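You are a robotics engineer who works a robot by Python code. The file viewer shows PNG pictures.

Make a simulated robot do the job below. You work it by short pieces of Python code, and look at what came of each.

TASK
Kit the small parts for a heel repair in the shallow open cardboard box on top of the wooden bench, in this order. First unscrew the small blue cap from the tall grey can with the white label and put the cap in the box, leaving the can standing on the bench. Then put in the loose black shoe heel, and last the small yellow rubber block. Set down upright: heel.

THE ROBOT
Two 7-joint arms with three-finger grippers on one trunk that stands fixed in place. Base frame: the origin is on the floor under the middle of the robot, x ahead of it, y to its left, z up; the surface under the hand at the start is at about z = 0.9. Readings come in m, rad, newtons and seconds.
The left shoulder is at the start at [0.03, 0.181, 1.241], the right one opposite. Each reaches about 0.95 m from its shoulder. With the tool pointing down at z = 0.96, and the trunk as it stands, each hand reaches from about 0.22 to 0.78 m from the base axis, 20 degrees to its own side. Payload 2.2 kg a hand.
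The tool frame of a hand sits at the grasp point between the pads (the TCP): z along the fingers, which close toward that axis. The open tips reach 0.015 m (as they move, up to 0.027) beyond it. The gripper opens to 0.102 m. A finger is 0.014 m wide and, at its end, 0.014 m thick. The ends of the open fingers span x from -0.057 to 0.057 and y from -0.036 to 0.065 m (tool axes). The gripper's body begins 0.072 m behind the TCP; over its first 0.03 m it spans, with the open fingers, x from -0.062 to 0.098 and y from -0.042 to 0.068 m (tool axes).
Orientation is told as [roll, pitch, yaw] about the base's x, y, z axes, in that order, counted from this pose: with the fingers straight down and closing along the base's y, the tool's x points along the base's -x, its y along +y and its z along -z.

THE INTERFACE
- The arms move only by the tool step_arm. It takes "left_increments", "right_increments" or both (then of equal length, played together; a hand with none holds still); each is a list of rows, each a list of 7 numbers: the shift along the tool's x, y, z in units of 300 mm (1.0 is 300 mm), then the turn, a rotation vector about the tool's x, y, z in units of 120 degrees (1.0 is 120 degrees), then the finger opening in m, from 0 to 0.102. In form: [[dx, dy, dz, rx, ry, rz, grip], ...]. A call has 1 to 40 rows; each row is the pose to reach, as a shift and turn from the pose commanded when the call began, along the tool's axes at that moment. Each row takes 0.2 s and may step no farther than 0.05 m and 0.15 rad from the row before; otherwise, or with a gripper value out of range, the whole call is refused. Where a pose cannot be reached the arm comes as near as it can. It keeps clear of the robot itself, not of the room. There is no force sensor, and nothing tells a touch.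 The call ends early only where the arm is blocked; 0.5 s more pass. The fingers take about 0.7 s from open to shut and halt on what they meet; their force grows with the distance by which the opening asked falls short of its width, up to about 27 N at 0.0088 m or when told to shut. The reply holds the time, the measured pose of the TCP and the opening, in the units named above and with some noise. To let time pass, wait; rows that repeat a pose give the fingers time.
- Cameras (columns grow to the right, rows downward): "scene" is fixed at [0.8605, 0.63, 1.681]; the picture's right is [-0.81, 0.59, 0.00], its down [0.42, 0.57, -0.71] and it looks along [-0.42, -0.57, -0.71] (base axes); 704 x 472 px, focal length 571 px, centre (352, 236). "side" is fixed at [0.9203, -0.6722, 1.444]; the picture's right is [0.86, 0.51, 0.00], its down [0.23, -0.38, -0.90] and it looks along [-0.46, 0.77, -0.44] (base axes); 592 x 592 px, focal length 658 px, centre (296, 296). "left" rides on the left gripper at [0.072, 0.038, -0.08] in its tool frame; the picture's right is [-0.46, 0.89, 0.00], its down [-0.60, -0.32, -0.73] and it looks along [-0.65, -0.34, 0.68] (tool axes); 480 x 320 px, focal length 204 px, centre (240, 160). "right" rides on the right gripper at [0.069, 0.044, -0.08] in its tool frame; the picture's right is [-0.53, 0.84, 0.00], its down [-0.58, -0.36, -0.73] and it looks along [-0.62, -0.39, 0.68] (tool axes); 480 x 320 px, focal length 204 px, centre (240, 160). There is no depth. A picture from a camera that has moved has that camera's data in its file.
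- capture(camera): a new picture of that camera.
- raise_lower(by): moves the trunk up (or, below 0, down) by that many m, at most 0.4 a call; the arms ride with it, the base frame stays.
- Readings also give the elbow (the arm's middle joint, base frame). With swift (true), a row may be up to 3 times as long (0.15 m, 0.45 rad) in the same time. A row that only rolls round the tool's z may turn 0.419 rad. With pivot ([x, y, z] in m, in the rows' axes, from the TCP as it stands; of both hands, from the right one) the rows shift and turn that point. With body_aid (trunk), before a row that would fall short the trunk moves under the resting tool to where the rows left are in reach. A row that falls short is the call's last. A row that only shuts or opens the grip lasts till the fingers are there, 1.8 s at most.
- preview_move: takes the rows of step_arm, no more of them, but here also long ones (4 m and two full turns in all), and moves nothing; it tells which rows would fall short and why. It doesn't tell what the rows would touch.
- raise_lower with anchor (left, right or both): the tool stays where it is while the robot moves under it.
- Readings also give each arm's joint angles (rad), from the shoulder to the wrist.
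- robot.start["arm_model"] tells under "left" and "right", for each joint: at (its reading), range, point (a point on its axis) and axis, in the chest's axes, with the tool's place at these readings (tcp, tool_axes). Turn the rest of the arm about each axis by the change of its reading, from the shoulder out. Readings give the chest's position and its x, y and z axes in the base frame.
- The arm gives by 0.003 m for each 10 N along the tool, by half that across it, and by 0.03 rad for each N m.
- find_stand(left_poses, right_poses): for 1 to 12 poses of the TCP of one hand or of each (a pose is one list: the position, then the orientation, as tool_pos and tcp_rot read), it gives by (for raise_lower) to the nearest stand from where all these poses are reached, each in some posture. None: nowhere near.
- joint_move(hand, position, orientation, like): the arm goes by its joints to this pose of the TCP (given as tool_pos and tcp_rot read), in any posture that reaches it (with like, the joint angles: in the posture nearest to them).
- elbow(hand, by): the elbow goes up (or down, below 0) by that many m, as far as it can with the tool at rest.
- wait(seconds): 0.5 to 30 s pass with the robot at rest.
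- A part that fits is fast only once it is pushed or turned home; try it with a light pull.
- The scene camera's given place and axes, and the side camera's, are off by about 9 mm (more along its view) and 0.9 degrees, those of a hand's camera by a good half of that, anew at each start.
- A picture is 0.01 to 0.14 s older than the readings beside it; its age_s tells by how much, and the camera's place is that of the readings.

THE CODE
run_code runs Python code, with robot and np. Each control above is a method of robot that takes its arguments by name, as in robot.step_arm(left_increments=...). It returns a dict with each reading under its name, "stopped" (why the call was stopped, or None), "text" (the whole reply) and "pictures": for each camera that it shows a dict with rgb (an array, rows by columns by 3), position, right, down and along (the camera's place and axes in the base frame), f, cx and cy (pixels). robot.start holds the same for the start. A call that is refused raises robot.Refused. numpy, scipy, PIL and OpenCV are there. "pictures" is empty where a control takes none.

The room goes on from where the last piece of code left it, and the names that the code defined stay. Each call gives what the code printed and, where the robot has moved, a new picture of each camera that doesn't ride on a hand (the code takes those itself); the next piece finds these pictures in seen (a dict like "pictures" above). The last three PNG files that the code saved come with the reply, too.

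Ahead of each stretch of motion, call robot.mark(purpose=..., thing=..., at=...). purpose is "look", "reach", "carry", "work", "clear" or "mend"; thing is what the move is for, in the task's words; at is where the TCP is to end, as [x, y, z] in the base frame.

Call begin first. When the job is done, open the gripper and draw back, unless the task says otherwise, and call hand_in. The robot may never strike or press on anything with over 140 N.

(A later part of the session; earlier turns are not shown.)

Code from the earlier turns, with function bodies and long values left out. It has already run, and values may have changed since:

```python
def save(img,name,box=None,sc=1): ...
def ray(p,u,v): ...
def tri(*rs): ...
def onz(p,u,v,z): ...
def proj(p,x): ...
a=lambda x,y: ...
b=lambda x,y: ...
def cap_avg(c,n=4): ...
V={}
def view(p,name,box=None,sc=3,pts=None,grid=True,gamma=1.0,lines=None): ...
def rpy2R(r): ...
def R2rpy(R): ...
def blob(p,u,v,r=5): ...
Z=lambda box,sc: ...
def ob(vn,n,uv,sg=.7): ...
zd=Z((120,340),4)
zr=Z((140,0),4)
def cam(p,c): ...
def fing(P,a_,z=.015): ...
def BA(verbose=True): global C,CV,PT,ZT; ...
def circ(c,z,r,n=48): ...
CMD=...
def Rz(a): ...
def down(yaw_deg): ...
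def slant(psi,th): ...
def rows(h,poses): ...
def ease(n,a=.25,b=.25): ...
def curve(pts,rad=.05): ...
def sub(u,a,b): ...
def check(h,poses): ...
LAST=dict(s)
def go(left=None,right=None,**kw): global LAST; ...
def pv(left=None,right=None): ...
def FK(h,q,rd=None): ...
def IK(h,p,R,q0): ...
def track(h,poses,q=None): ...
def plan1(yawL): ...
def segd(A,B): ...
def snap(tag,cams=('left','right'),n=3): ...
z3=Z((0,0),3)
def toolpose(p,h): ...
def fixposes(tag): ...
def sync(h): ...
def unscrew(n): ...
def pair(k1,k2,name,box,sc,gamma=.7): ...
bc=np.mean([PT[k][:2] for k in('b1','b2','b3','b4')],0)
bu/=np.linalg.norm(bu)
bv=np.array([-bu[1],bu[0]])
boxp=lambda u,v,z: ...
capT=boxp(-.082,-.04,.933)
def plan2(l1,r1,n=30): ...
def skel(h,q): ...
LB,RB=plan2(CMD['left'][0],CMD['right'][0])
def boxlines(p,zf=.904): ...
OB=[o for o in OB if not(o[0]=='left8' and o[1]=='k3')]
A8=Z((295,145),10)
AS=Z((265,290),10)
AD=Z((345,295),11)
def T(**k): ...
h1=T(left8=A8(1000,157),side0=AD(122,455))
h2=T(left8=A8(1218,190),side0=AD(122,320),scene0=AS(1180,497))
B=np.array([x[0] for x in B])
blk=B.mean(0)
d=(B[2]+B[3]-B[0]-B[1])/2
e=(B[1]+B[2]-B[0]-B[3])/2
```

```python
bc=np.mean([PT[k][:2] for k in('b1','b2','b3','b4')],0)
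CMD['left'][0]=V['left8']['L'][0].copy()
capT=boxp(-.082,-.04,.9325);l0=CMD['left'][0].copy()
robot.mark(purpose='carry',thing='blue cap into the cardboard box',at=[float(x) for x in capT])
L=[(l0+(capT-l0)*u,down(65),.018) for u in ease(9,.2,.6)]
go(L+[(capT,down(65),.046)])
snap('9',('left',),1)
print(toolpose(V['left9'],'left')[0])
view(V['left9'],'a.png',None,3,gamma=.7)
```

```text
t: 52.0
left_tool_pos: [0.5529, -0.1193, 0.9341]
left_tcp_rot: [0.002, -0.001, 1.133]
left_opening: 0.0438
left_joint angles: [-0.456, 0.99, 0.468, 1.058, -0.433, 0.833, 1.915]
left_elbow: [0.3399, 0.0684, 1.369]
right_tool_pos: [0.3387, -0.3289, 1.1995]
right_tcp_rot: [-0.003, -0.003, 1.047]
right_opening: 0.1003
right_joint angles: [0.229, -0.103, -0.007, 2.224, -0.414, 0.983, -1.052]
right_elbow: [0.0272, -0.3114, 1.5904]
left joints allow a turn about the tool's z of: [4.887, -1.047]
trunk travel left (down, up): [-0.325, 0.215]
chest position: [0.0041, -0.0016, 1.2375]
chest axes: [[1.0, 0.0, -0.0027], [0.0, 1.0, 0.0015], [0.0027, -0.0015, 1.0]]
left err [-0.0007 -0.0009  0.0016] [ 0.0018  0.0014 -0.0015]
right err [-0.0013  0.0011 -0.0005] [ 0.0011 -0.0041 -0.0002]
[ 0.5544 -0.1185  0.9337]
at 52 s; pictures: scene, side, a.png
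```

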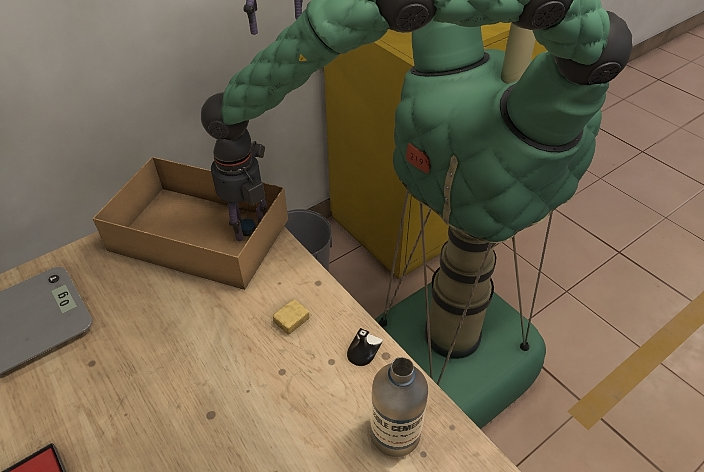

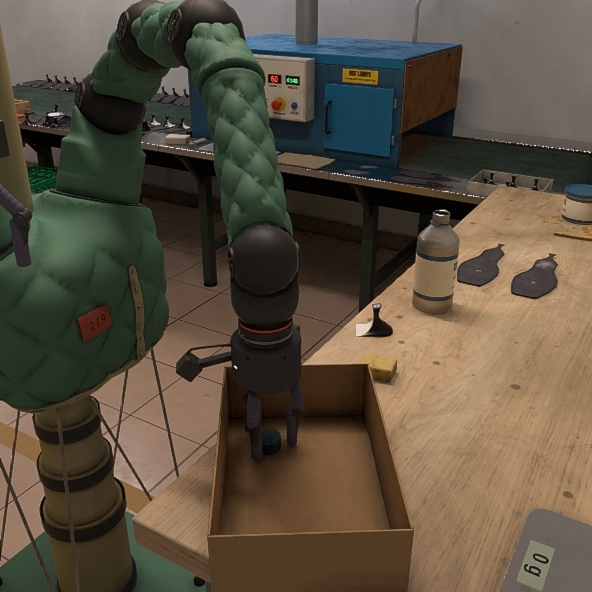

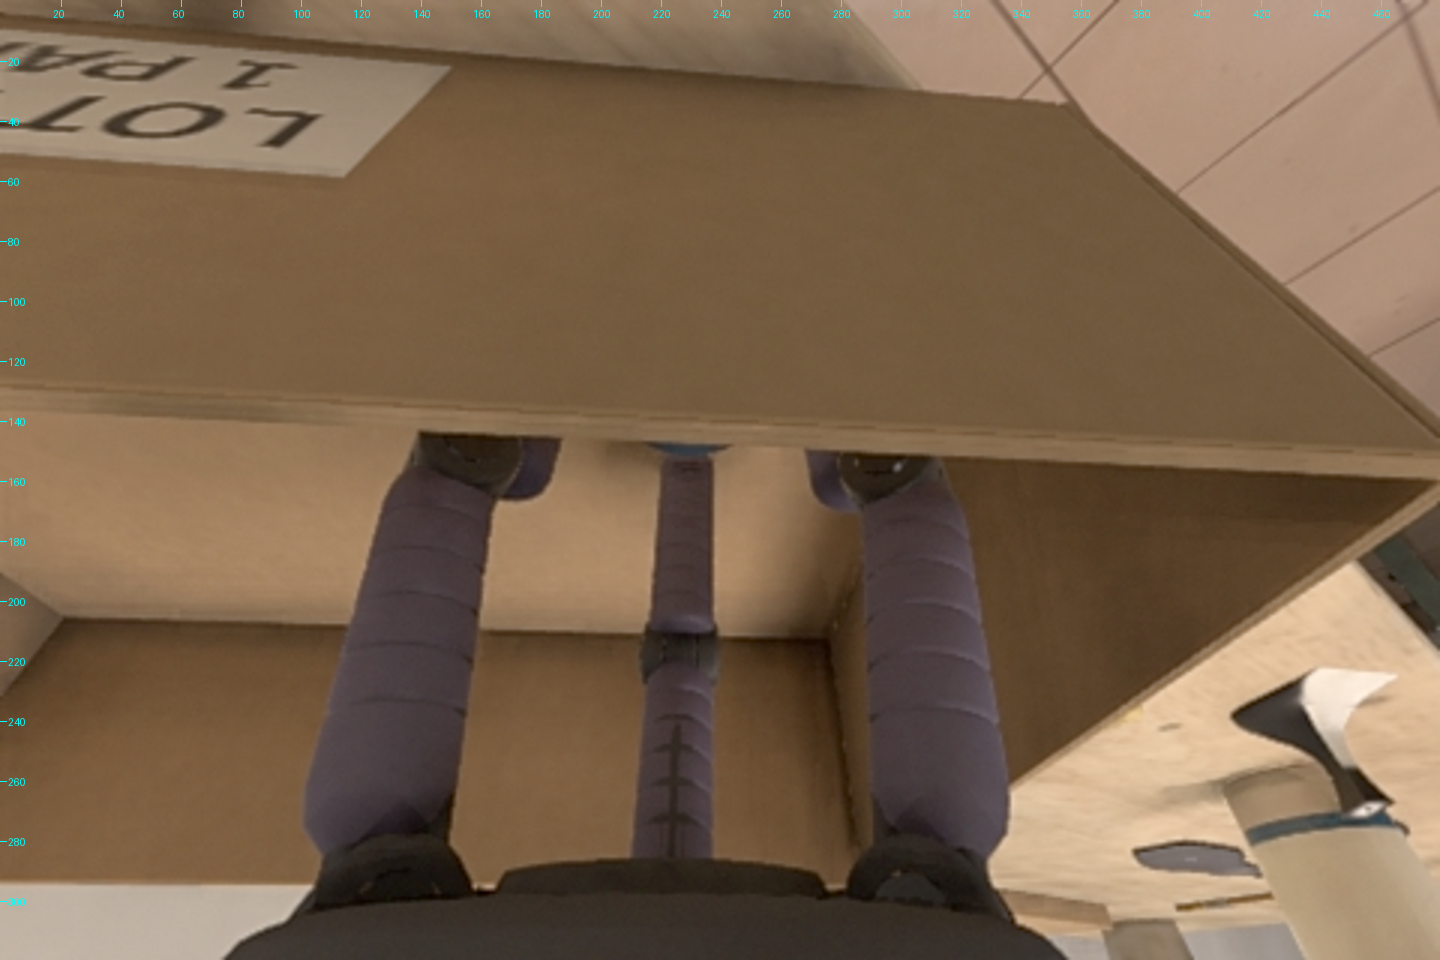

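```python
ha=np.radians(27);hd=np.array([np.cos(ha),np.sin(ha),0])
hg=np.r_[PT['heel'][:2],.955]-.0024*hd
CMD['left'][0]=toolpose(V['left9'],'left')[0];l0=CMD['left'][0].copy()
c=curve([l0,np.r_[l0[:2],1.07],np.r_[hg[:2],1.07],np.r_[hg[:2],.992]],[.06,.07])
L=[(c(u),down(65-8*sub(u,.25,.8)),.046) for u in ease(22,.2,.3)];print(check('left',L))
robot.mark(purpose='reach',thing='black shoe heel',at=[float(x) for x in hg])
go(L)
snap('10',('left',),2);t,R=toolpose(V['left10'],'left');print(t)
V['left10']['L']=(t,R,LAST['left_opening'])
p=CV['left10']
view(V['left10'],'a.png',None,3,gamma=.7,pts=[proj(p,x) for x in PT.values()])
hn=np.array([-hd[1],hd[0],0])
view(V['left10'],'b.png',(170,20,290,170),7,gamma=.6,lines=[[proj(p,PT['heel']+.006*i*hd+.0077*j*hn) for i,j in((1,1),(1,-1),(-1,-1),(-1,1),(1,1))]])
```

```text
(np.float64(0.0312), 0.0154)
t: 57.8
left_tool_pos: [0.5381, 0.2296, 0.9913]
left_tcp_rot: [-0.001, 0.002, 0.994]
left_opening: 0.0438
left_joint angles: [0.105, 0.469, 0.489, 1.501, -0.541, 0.717, 1.306]
left_elbow: [0.2866, 0.2917, 1.4616]
right_tool_pos: [0.3399, -0.3285, 1.1999]
right_tcp_rot: [-0.003, -0.001, 1.047]
right_opening: 0.1003
right_joint angles: [0.234, -0.101, -0.005, 2.224, -0.415, 0.976, -1.054]
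right_elbow: [0.0274, -0.3097, 1.594]
left joints allow a turn about the tool's z of: [4.363, -1.745]
trunk travel left (down, up): [-0.325, 0.215]
chest position: [0.0038, -0.0014, 1.2399]
chest axes: [[1.0, 0.0, -0.0026], [0.0, 1.0, 0.0002], [0.0026, -0.0002, 1.0]]
left err [-0.0003 -0.0012 -0.0007] [-0.0022  0.0003 -0.0008]
right err [-0.0001  0.0015 -0.0001] [-0.0006 -0.0031 -0.0002]
[0.5377 0.2299 0.9902]
at 58 s; pictures: scene, side, a.png, b.png
```

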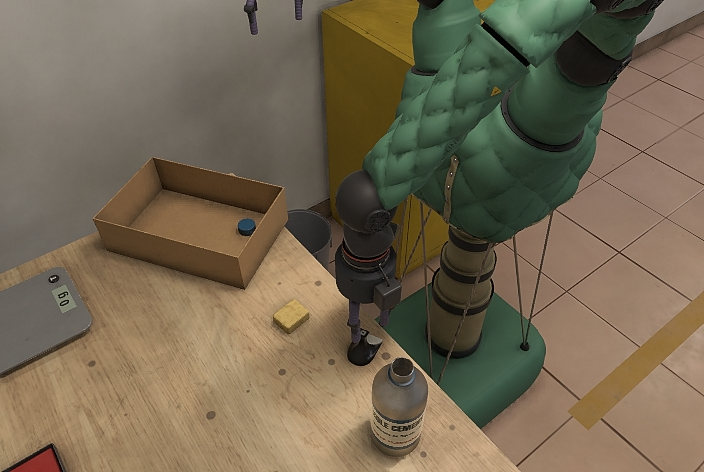

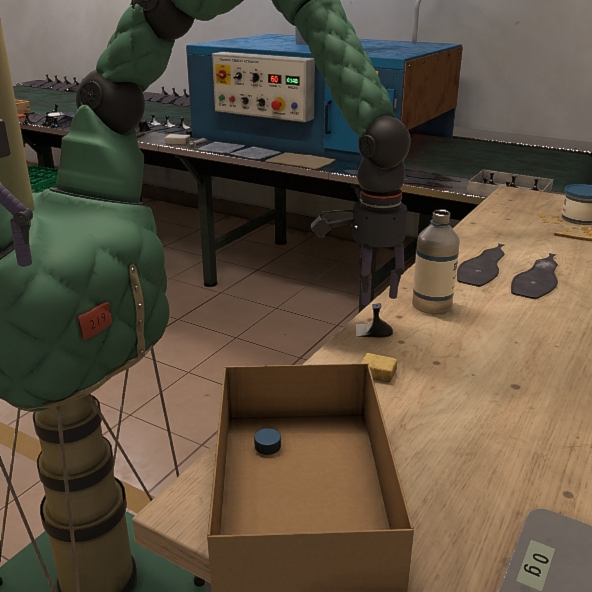

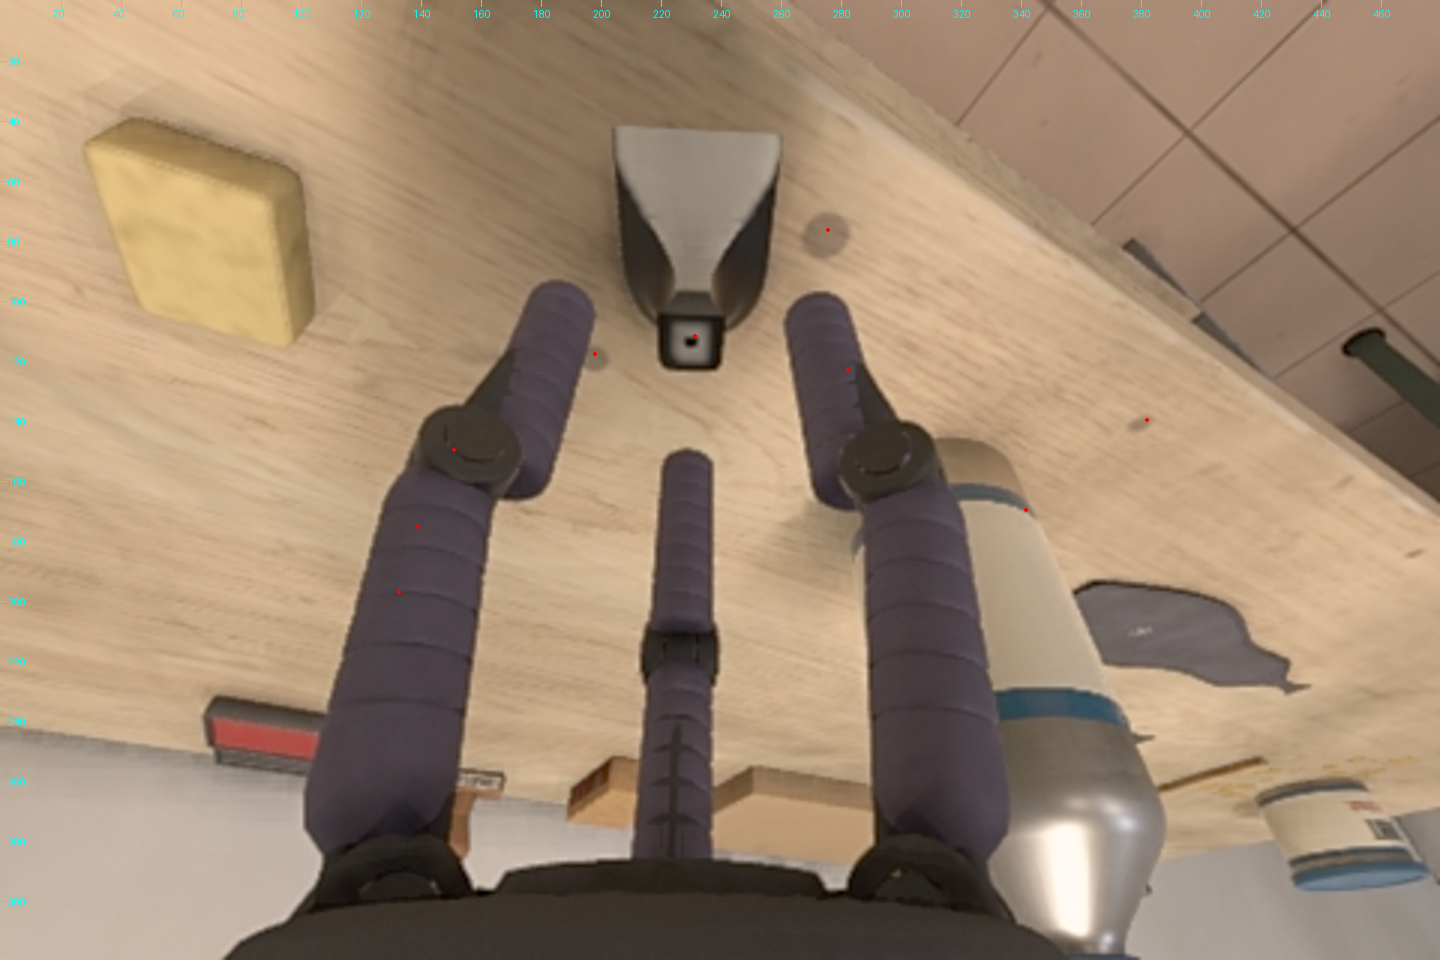

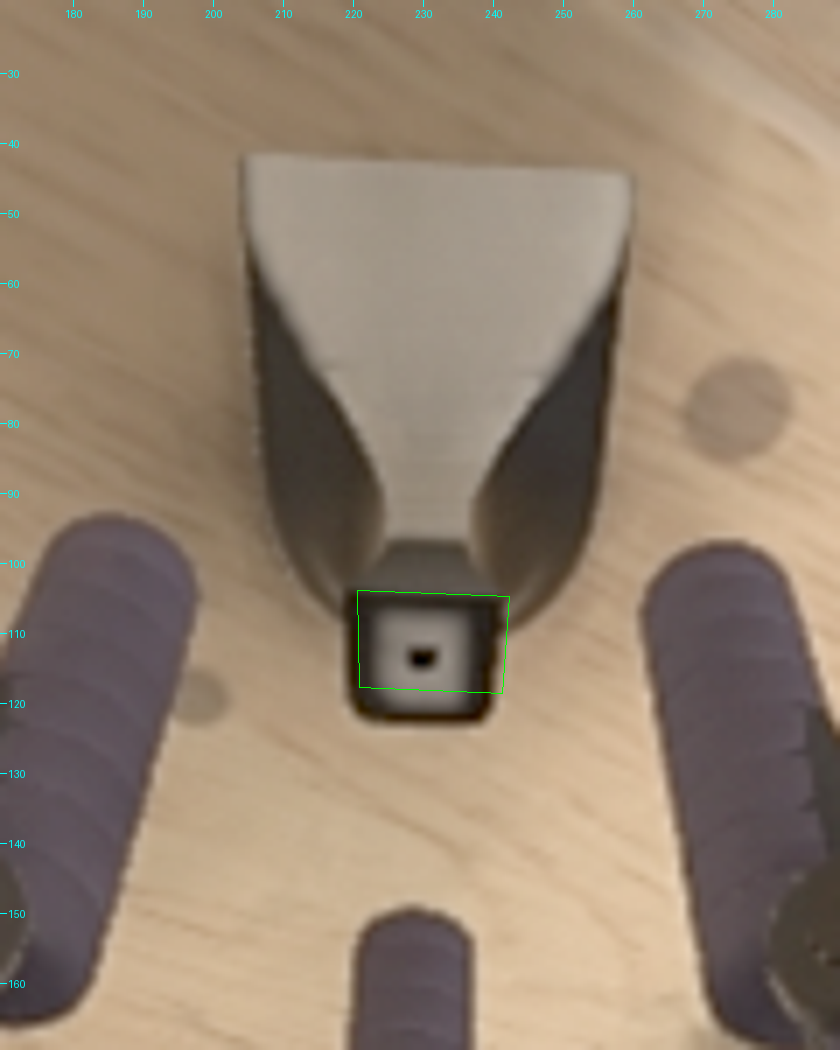

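```python
ht=onz(p,229.7,113.4,.947);print(ht,PT['heel'])
hg=np.r_[ht[:2],.9555]-.0019*hd
CMD['left'][0]=t.copy();l0=t.copy()
L=[(l0+(hg-l0)*u,down(57),.046-.012*u) for u in ease(5,.3,.5)]+[(hg,down(57),.022),(hg,down(57),.008)]
go(L)
snap('11',('left','side'),1);t11,R=toolpose(V['left11'],'left');print(t11)
view(V['left11'],'a.png',(140,30,320,230),5,gamma=.6)
view(V['side11'],'b.png',(340,270,420,350),10,gamma=.6)
```

```text
[0.542  0.2313 0.947 ] [0.5405 0.2319 0.9461]
t: 60.3
left_tool_pos: [0.5397, 0.2315, 0.9583]
left_tcp_rot: [-0.005, 0.006, 0.992]
left_opening: 0.0156
left_joint angles: [0.133, 0.525, 0.513, 1.47, -0.569, 0.665, 1.318]
left_elbow: [0.3026, 0.2905, 1.4394]
right_tool_pos: [0.3398, -0.3285, 1.2]
right_tcp_rot: [-0.003, -0.001, 1.047]
right_opening: 0.1003
right_joint angles: [0.234, -0.101, -0.005, 2.225, -0.415, 0.976, -1.054]
right_elbow: [0.0274, -0.3097, 1.594]
left joints allow a turn about the tool's z of: [4.363, -1.745]
trunk travel left (down, up): [-0.325, 0.215]
chest position: [0.0038, -0.0013, 1.2399]
chest axes: [[1.0, 0.0, -0.0026], [0.0, 1.0, 0.0002], [0.0026, -0.0002, 1.0]]
left err [-0.0006  0.0011  0.0028] [-0.0078 -0.0009 -0.0028]
right err [-0.0002  0.0015  0.    ] [-0.0006 -0.0031 -0.0002]
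[0.5387 0.2317 0.9561]
at 60 s; pictures: scene, side, a.png, b.png
```

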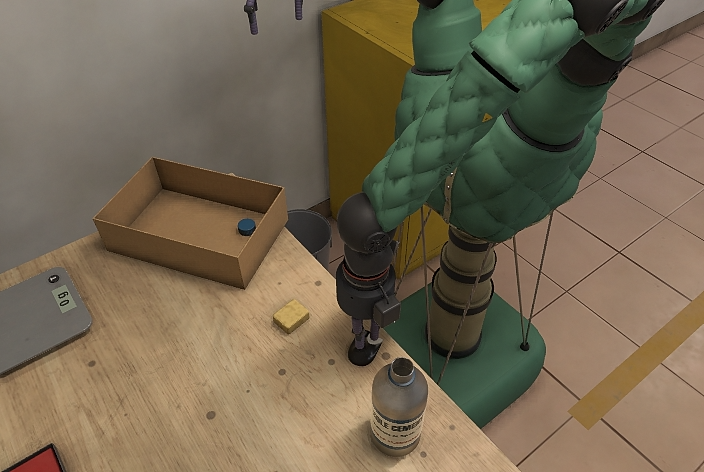

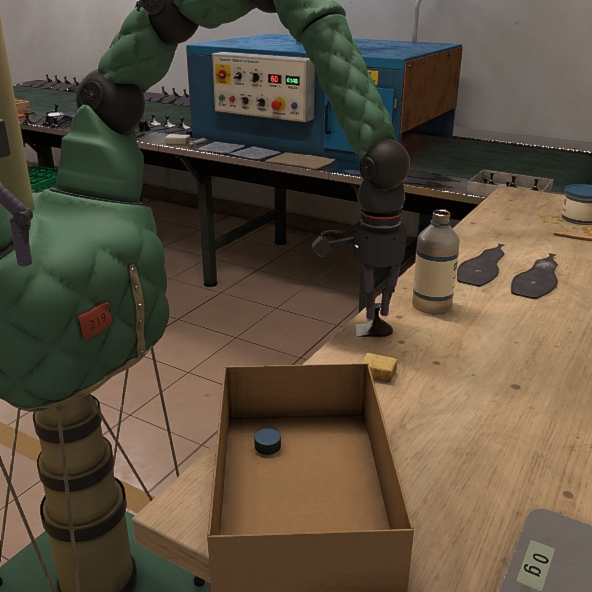

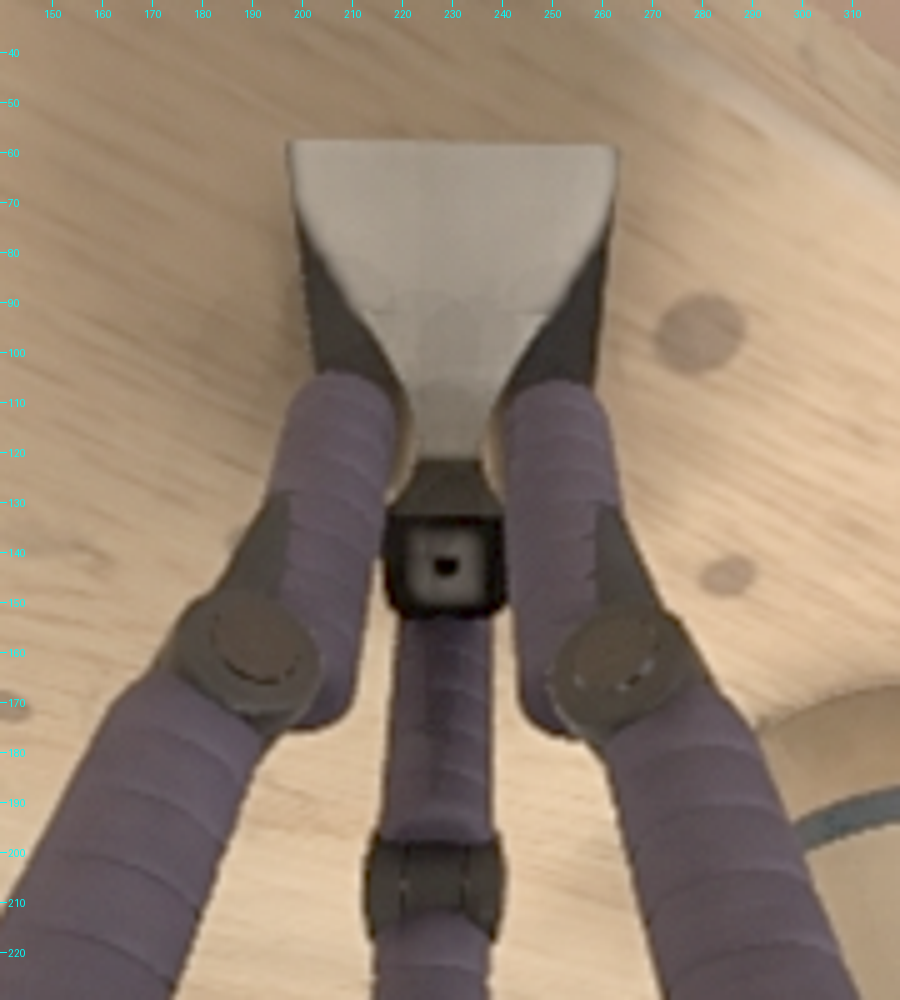

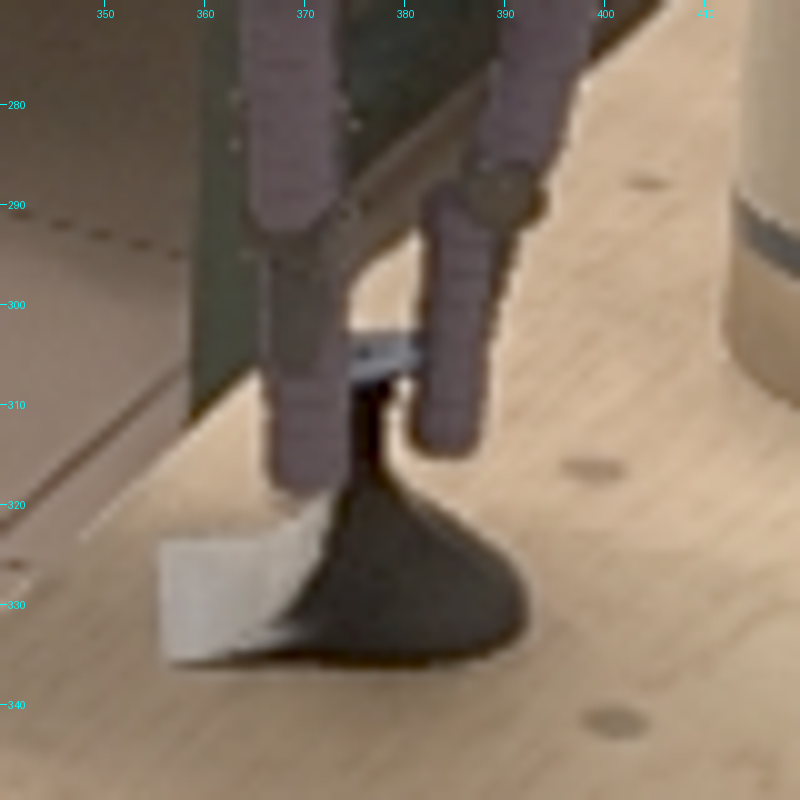

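```python
heelT=boxp(0.0,-.02,t11[2]+.0045);print(heelT)
CMD['left'][0]=t11.copy();l0=t11.copy()
robot.mark(purpose='carry',thing='black shoe heel into the cardboard box, upright',at=[float(x) for x in heelT])
go([(l0+[0,0,.03*u],down(57),.006) for u in ease(4,.6,.2)])
snap('12',('left','side'),1)
pair('left11','left12','a.png',(180,40,280,170),6,.6)
view(V['side12'],'b.png',(340,255,420,350),9,gamma=.6)
l0=CMD['left'][0].copy()
c=curve([l0,np.r_[l0[:2],1.095],np.r_[heelT[:2],1.095],heelT+[0,0,.025]],[.08,.06])
L=[(c(u),down(57),.006) for u in ease(28,.2,.3)];print(check('left',L))
r=pv(L+[(heelT,down(57),.006)]);print(track('left',L)[-1])
```

```text
[ 0.616  -0.1753  0.9606]
t: 61.6
left_tool_pos: [0.5397, 0.2302, 0.986]
left_tcp_rot: [-0.005, 0.006, 0.992]
left_opening: 0.0156
left_joint angles: [0.11, 0.478, 0.494, 1.489, -0.538, 0.71, 1.299]
left_elbow: [0.2918, 0.2933, 1.454]
right_tool_pos: [0.3398, -0.3285, 1.1999]
right_tcp_rot: [-0.003, 0.001, 1.045]
right_opening: 0.1003
right_joint angles: [0.234, -0.101, -0.005, 2.224, -0.415, 0.976, -1.054]
right_elbow: [0.0274, -0.3097, 1.594]
left joints allow a turn about the tool's z of: [4.363, -1.745]
trunk travel left (down, up): [-0.325, 0.215]
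chest position: [0.0037, -0.0014, 1.2399]
chest axes: [[1.0, 0.0, -0.0025], [0.0, 1.0, 0.0002], [0.0025, -0.0002, 1.0]]
left err [ 0.001  -0.0015 -0.0001] [-0.0078 -0.0009 -0.0028]
right err [-0.0002  0.0015 -0.0001] [-0.0024 -0.0021 -0.0022]
(np.float64(0.0276), 0.0)
every row is in reach
[-0.5051  1.2843  0.21    0.7173 -0.3379  1.1273  1.6764]
at 62 s; pictures: scene, side, a.png, b.png
```

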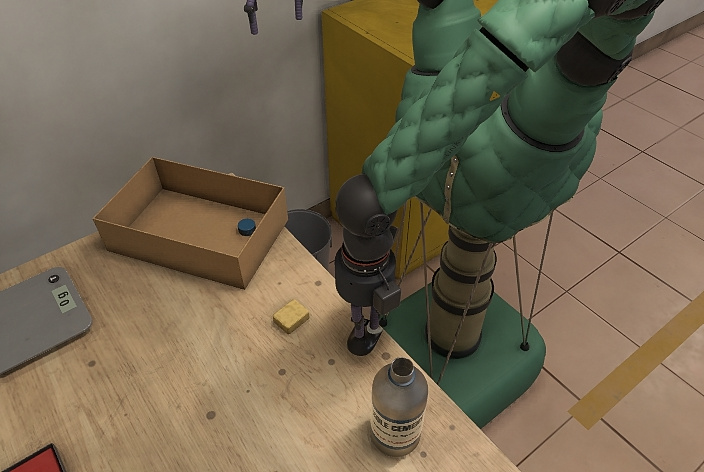

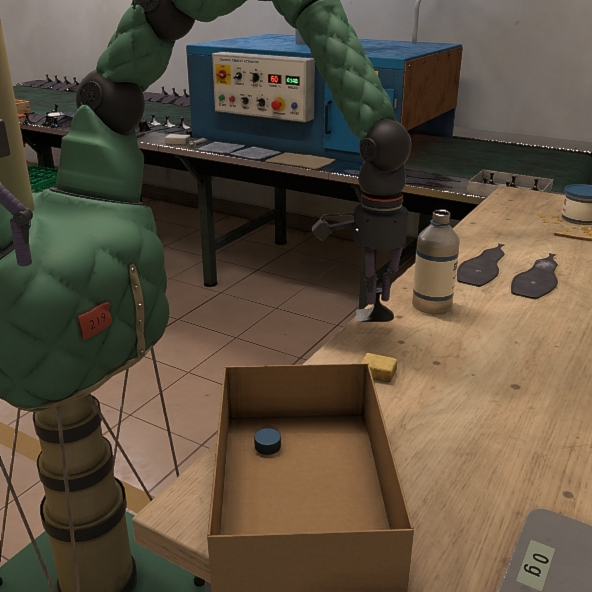

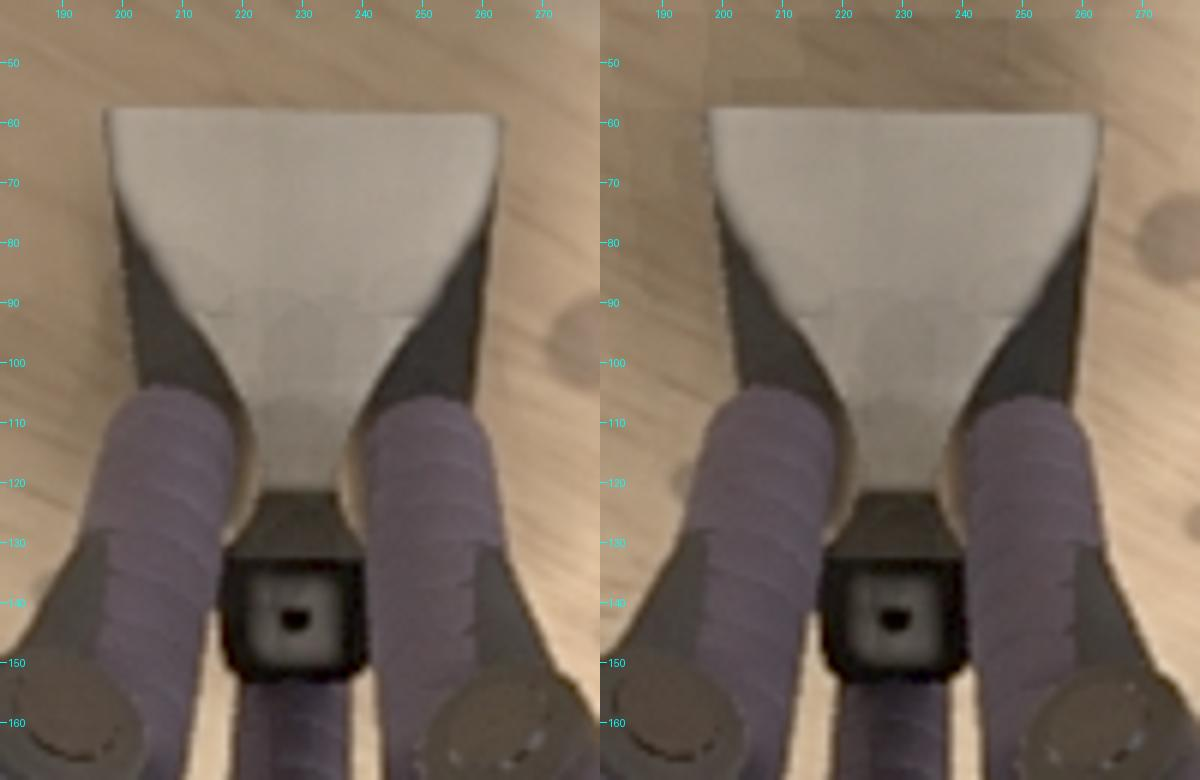

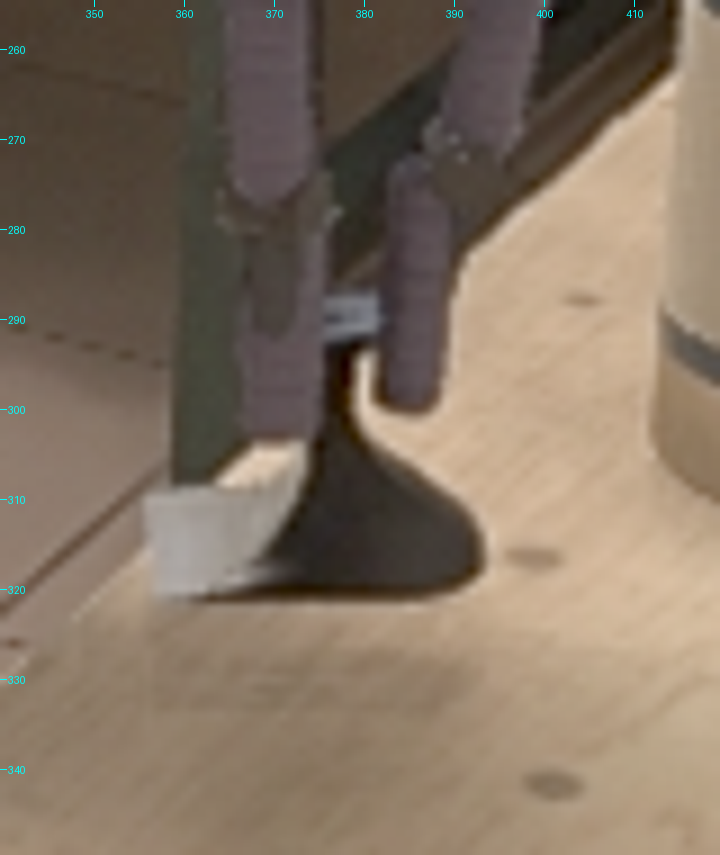

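```python
go(L)
snap('13',('left','side'),1);t13,R=toolpose(V['left13'],'left');print(t13)
pair('left11','left13','a.png',(150,30,310,180),4,.6)
```

```text
t: 68.4
left_tool_pos: [0.6172, -0.1771, 0.9873]
left_tcp_rot: [-0.001, 0.001, 0.991]
left_opening: 0.0156
left_joint angles: [-0.511, 1.265, 0.234, 0.709, -0.337, 1.129, 1.679]
left_elbow: [0.3512, 0.025, 1.3321]
right_tool_pos: [0.3391, -0.3289, 1.2]
right_tcp_rot: [-0.002, -0.003, 1.048]
right_opening: 0.1003
right_joint angles: [0.23, -0.103, -0.003, 2.227, -0.415, 0.976, -1.051]
right_elbow: [0.0274, -0.3097, 1.594]
left joints allow a turn about the tool's z of: [4.538, -1.222]
trunk travel left (down, up): [-0.325, 0.215]
chest position: [0.0032, -0.0023, 1.2392]
chest axes: [[1.0, 0.0, -0.0029], [0.0, 1.0, 0.0018], [0.0029, -0.0018, 1.0]]
left err [ 0.0012 -0.0018  0.0017] [-0.0014 -0.0003 -0.0038]
right err [-0.0009  0.0011  0.    ] [ 0.0016 -0.0032  0.0008]
[ 0.6183 -0.1774  0.9867]
at 68 s; pictures: scene, side, a.png
```

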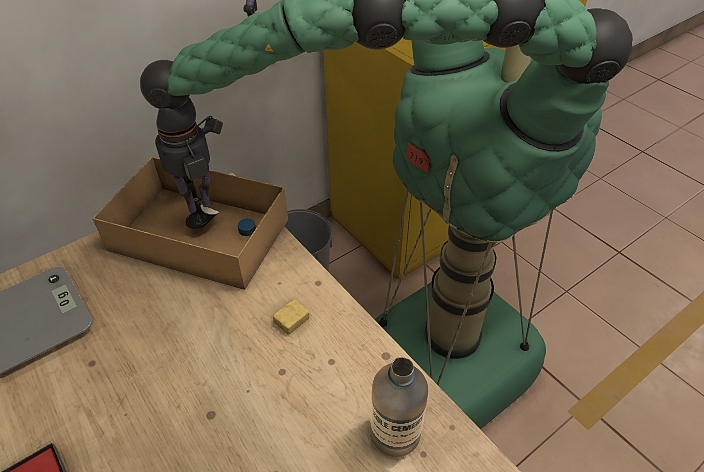

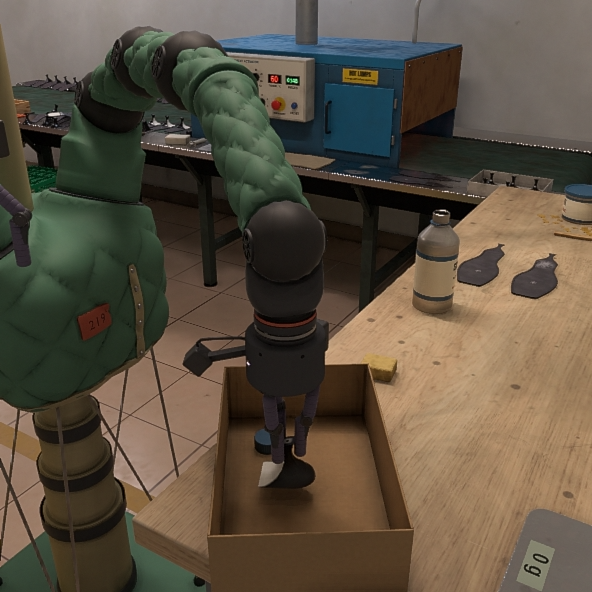

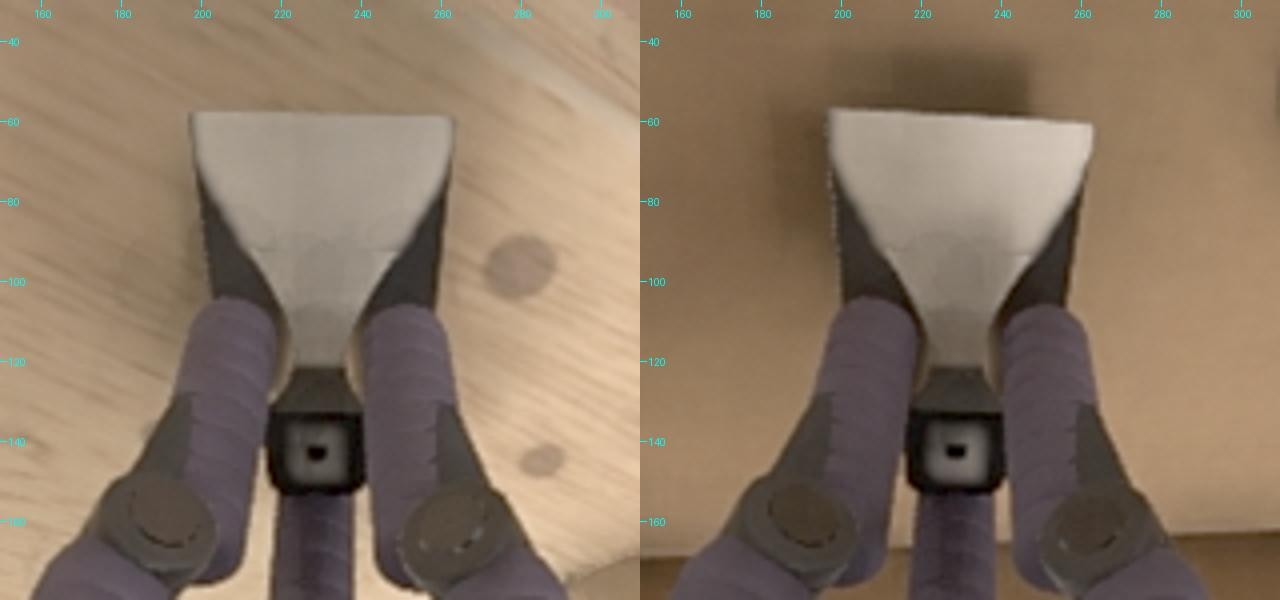

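```python
CMD['left'][0]=t13.copy();l0=t13.copy();heelT=np.r_[t13[:2],.9602]
go([(l0+(heelT-l0)*u,down(57),.006) for u in ease(5,.2,.7)]+[(heelT,down(57),.042)])
snap('14',('left','side'),1);t14,R=toolpose(V['left14'],'left');print(t14)
pair('left11','left14','a.png',(150,30,310,180),4,.6)
view(V['side14'],'b.png',(230,410,350,520),8,gamma=.6)
```

```text
t: 70.1
left_tool_pos: [0.617, -0.1775, 0.9598]
left_tcp_rot: [0.002, 0.0, 0.995]
left_opening: 0.0395
left_joint angles: [-0.499, 1.309, 0.237, 0.686, -0.344, 1.103, 1.679]
left_elbow: [0.3548, 0.02, 1.3161]
right_tool_pos: [0.3392, -0.3289, 1.2]
right_tcp_rot: [-0.002, -0.003, 1.048]
right_opening: 0.1003
right_joint angles: [0.23, -0.103, -0.003, 2.227, -0.415, 0.976, -1.051]
right_elbow: [0.0274, -0.3097, 1.594]
left joints allow a turn about the tool's z of: [4.538, -1.222]
trunk travel left (down, up): [-0.325, 0.215]
chest position: [0.0032, -0.0023, 1.2392]
chest axes: [[1.0, 0.0, -0.0029], [0.0, 1.0, 0.0018], [0.0029, -0.0018, 1.0]]
left err [-0.0013 -0.0001 -0.0004] [0.0011 0.0017 0.0002]
right err [-0.0008  0.0011  0.    ] [ 0.0016 -0.0032  0.0008]
[ 0.6167 -0.1769  0.9612]
at 70 s; pictures: scene, side, a.png, b.png
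```

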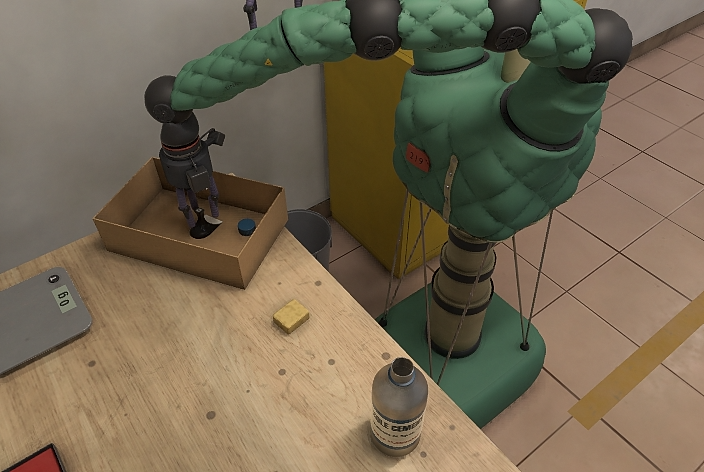

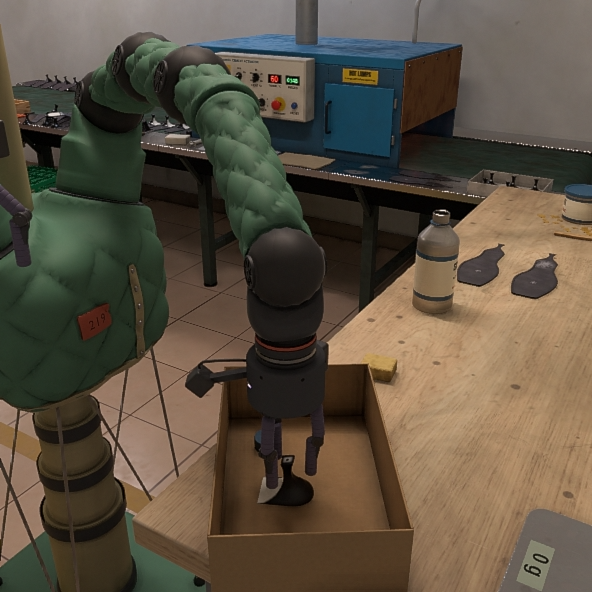

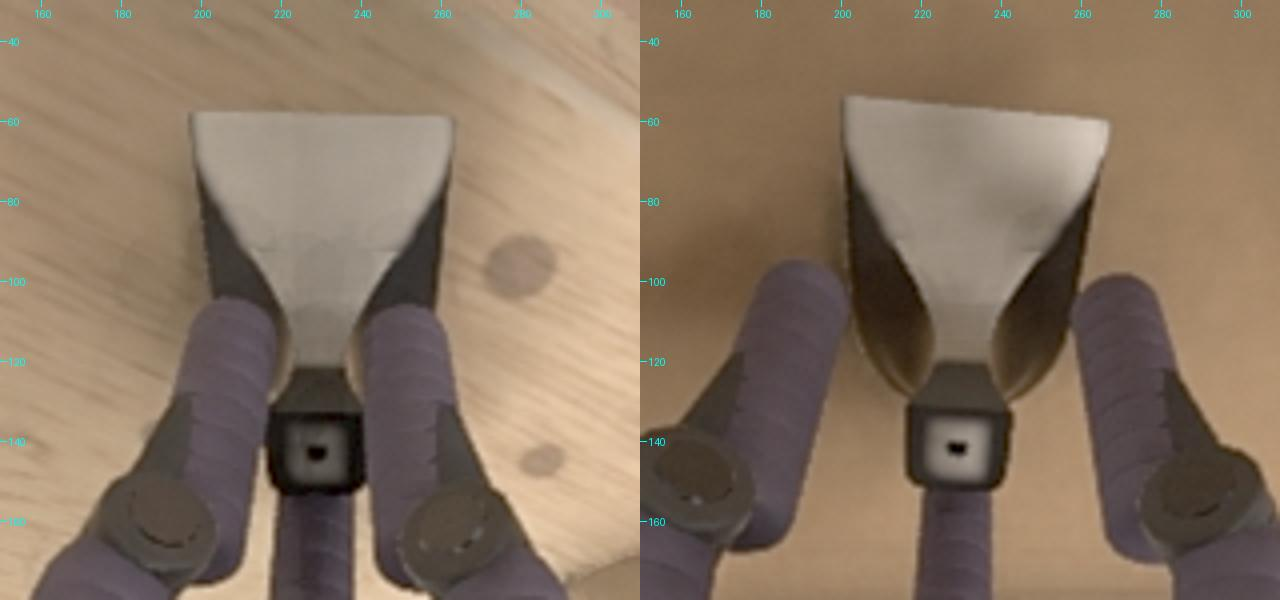

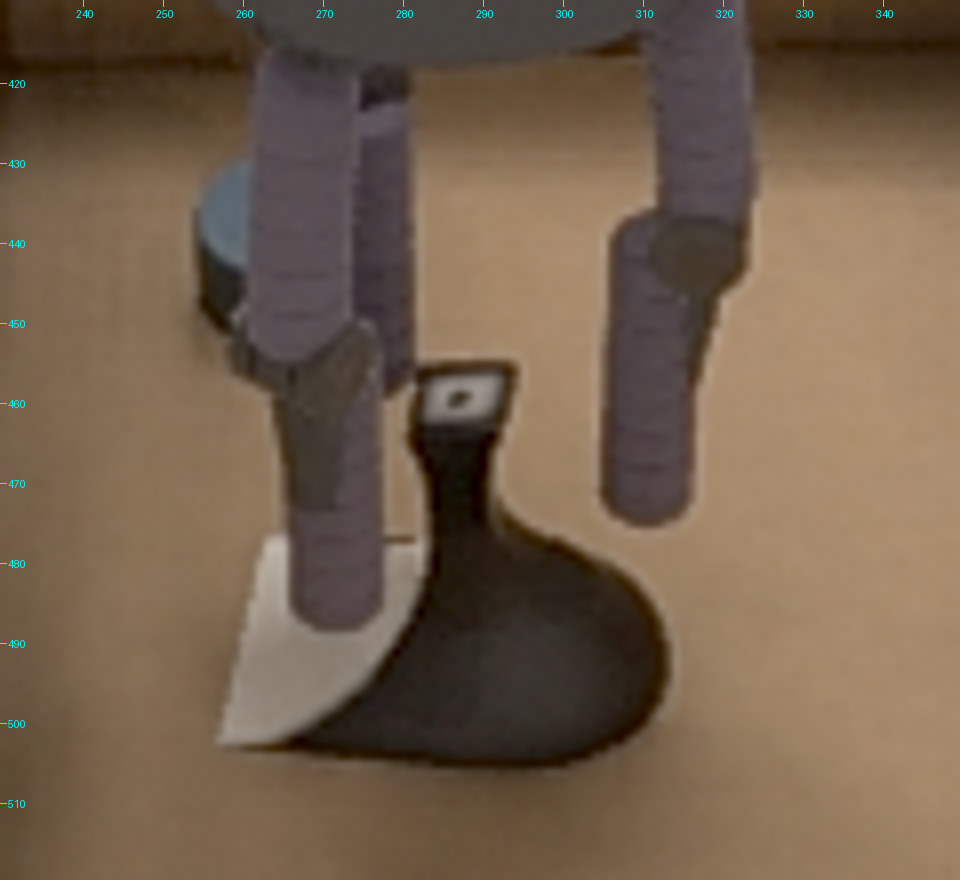

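```python
ba=np.radians(9);bd=np.array([np.cos(ba),np.sin(ba),0]);bn=np.array([-bd[1],bd[0],0])
bg=np.r_[blk[:2],.930]+.001*bd
CMD['left'][0]=t14.copy();l0=t14.copy()
c=curve([l0,np.r_[l0[:2],1.065],np.r_[bg[:2],1.065],np.r_[bg[:2],.972]],[.06,.07])
L=[(c(u),down(57-18*sub(u,.2,.8)),.042+.026*sub(u,.25,.7)) for u in ease(20,.2,.3)];print(check('left',L))
robot.mark(purpose='reach',thing='yellow rubber block',at=[float(x) for x in bg])
go(L)
snap('15',('left',),2);t,R=toolpose(V['left15'],'left');print(t)
p=CV['left15']
view(V['left15'],'a.png',None,3,gamma=.8,pts=[proj(p,x) for x in PT.values()],lines=[[proj(p,blk+.0235*i*bd+.0185*j*bn) for i,j in((1,1),(1,-1),(-1,-1),(-1,1),(1,1))]])
```

```text
(np.float64(0.0293), 0.0349)
t: 74.8
left_tool_pos: [0.6018, 0.1154, 0.9706]
left_tcp_rot: [-0.002, -0.001, 0.681]
left_opening: 0.0664
left_joint angles: [-0.082, 0.724, 0.466, 1.225, -0.487, 0.813, 1.119]
left_elbow: [0.3401, 0.2182, 1.4085]
right_tool_pos: [0.3391, -0.3284, 1.2001]
right_tcp_rot: [-0.001, 0.001, 1.046]
right_opening: 0.1003
right_joint angles: [0.234, -0.103, -0.005, 2.225, -0.415, 0.976, -1.054]
right_elbow: [0.0274, -0.3097, 1.594]
left joints allow a turn about the tool's z of: [4.014, -1.92]
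trunk travel left (down, up): [-0.325, 0.215]
chest position: [0.0034, -0.0001, 1.2397]
chest axes: [[1.0, 0.0, -0.0028], [0.0, 1.0, 0.0007], [0.0028, -0.0007, 1.0]]
left err [ 0.0007  0.0008 -0.0014] [-0.0009 -0.002   0.0003]
right err [-0.0009  0.0016  0.0001] [-0.0014 -0.0004 -0.0012]
[0.6019 0.116  0.9692]
at 75 s; pictures: scene, side, a.png
```

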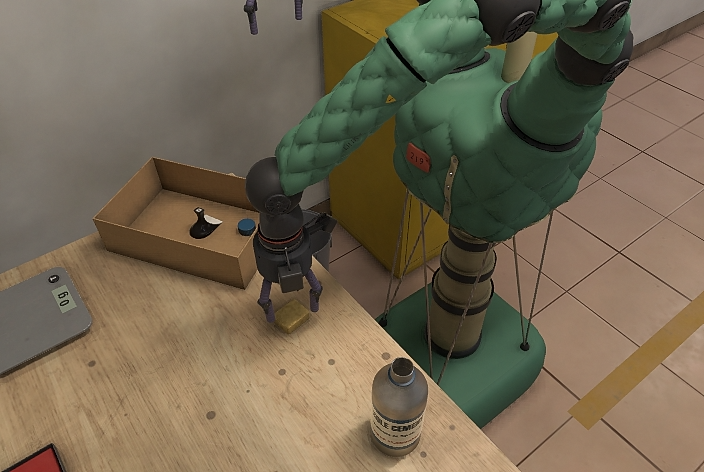

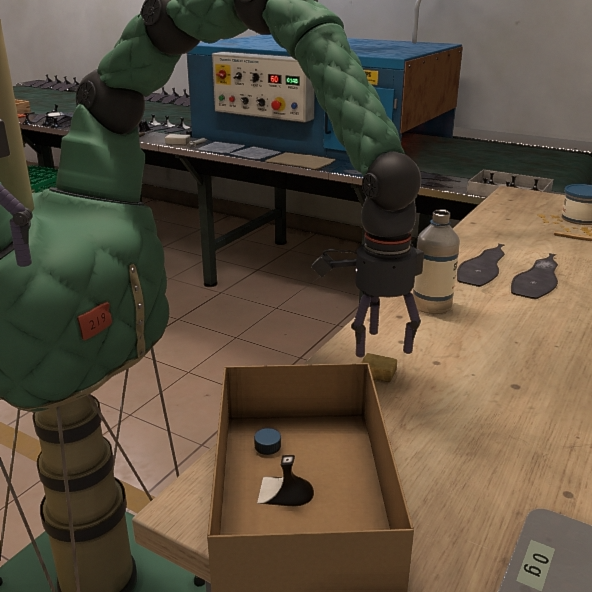

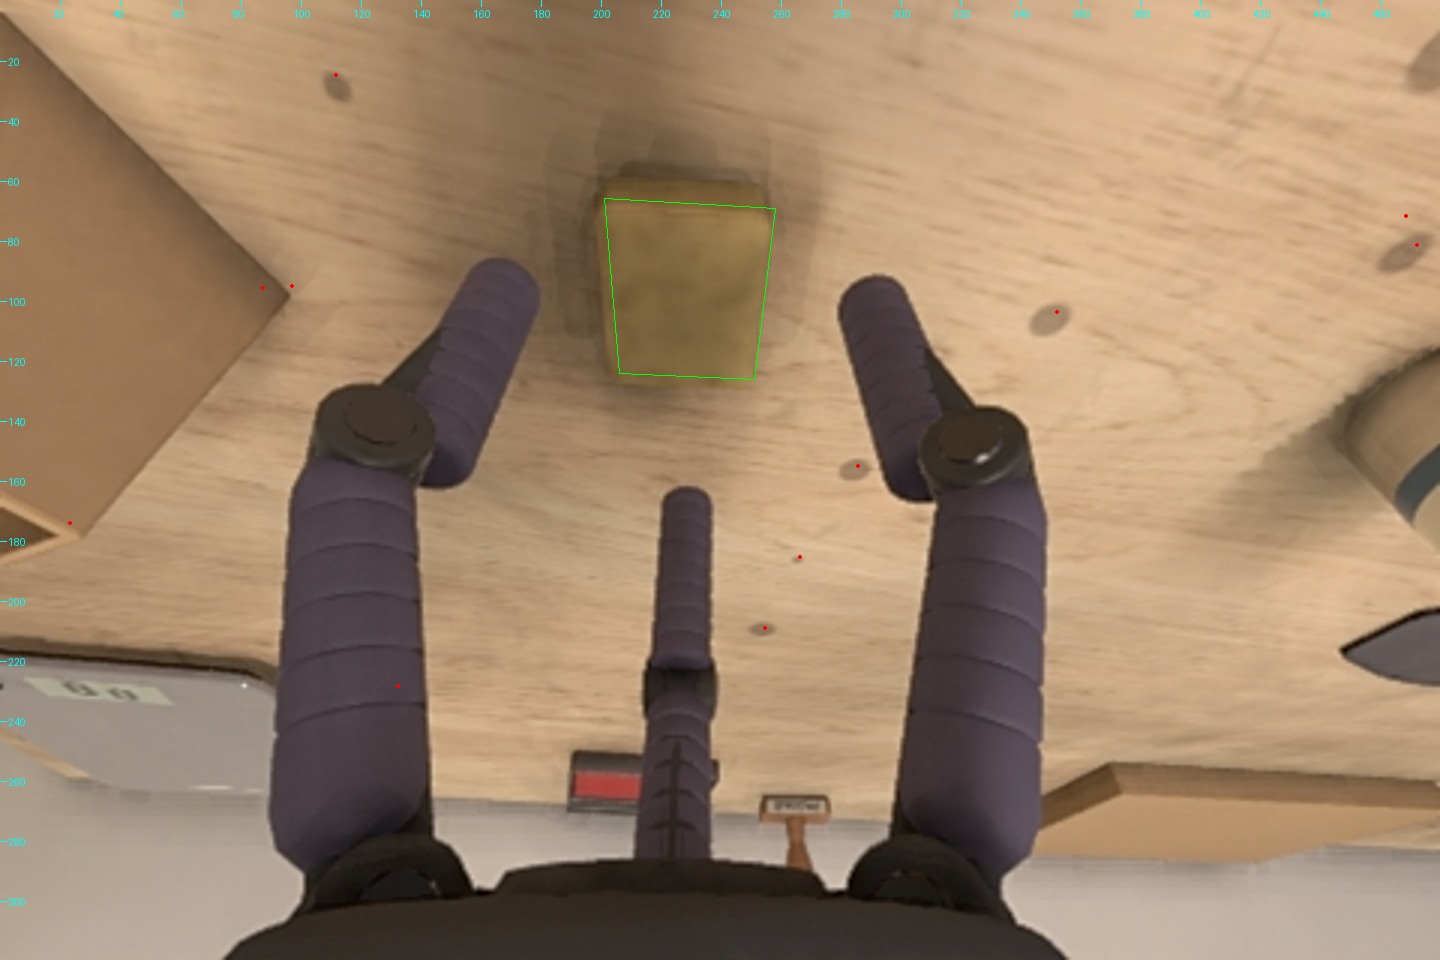

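```python
bg=bg+.0015*bd-.0008*bn
CMD['left'][0]=t.copy();l0=t.copy()
robot.mark(purpose='reach',thing='yellow rubber block',at=[float(x) for x in bg])
go([(l0+(bg-l0)*u,down(39),.068-.008*u) for u in ease(5,.3,.5)]+[(bg,down(39),.048),(bg,down(39),.033)])
snap('16',('left',),1);t16,R=toolpose(V['left16'],'left');print(t16)
if .038<LAST['left_opening']<.050:
    blkT=boxp(-.078,.033,t16[2]+.0045)
    robot.mark(purpose='carry',thing='yellow rubber block into the cardboard box',at=[float(x) for x in blkT])
    CMD['left'][0]=t16.copy()
    go([(t16+[0,0,.03*u],down(39),.033) for u in ease(4,.6,.2)])
    snap('17',('left',),1)
    pair('left16','left17','a.png',(150,50,310,200),4,.7)
else: view(V['left16'],'a.png',None,3)
```

```text
t: 77.4
left_tool_pos: [0.6025, 0.1143, 0.9316]
left_tcp_rot: [0.002, 0.003, 0.682]
left_opening: 0.0446
left_joint angles: [-0.063, 0.794, 0.482, 1.187, -0.511, 0.771, 1.131]
left_elbow: [0.3527, 0.2136, 1.3879]
right_tool_pos: [0.3391, -0.3284, 1.2001]
right_tcp_rot: [-0.001, 0.001, 1.046]
right_opening: 0.1003
right_joint angles: [0.234, -0.103, -0.005, 2.225, -0.415, 0.976, -1.054]
right_elbow: [0.0274, -0.3097, 1.594]
left joints allow a turn about the tool's z of: [4.189, -1.92]
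trunk travel left (down, up): [-0.325, 0.215]
chest position: [0.0034, -0.0001, 1.2397]
chest axes: [[1.0, 0.0, -0.0028], [0.0, 1.0, 0.0006], [0.0028, -0.0006, 1.0]]
left err [-0.0002  0.0002  0.0016] [-0.0003  0.0036  0.0013]
right err [-0.0009  0.0016  0.0001] [-0.0014 -0.0004 -0.0012]
[0.6028 0.1136 0.933 ]
t: 78.7
left_tool_pos: [0.6004, 0.1147, 0.9615]
left_tcp_rot: [0.002, 0.003, 0.682]
left_opening: 0.0446
left_joint angles: [-0.082, 0.744, 0.471, 1.211, -0.49, 0.81, 1.122]
left_elbow: [0.3434, 0.2142, 1.4073]
right_tool_pos: [0.3392, -0.3284, 1.2001]
right_tcp_rot: [-0.001, -0.001, 1.047]
right_opening: 0.1003
right_joint angles: [0.234, -0.101, -0.003, 2.225, -0.414, 0.976, -1.054]
right_elbow: [0.0274, -0.3097, 1.594]
left joints allow a turn about the tool's z of: [4.014, -1.92]
trunk travel left (down, up): [-0.325, 0.215]
chest position: [0.0034, -0.0001, 1.2397]
chest axes: [[1.0, 0.0, -0.0028], [0.0, 1.0, 0.0007], [0.0028, -0.0007, 1.0]]
left err [-0.0024  0.0011 -0.0015] [-0.0003  0.0036  0.0013]
right err [-0.0008  0.0016  0.0001] [ 0.0004 -0.0014 -0.0002]
at 79 s; pictures: scene, side, a.png
```

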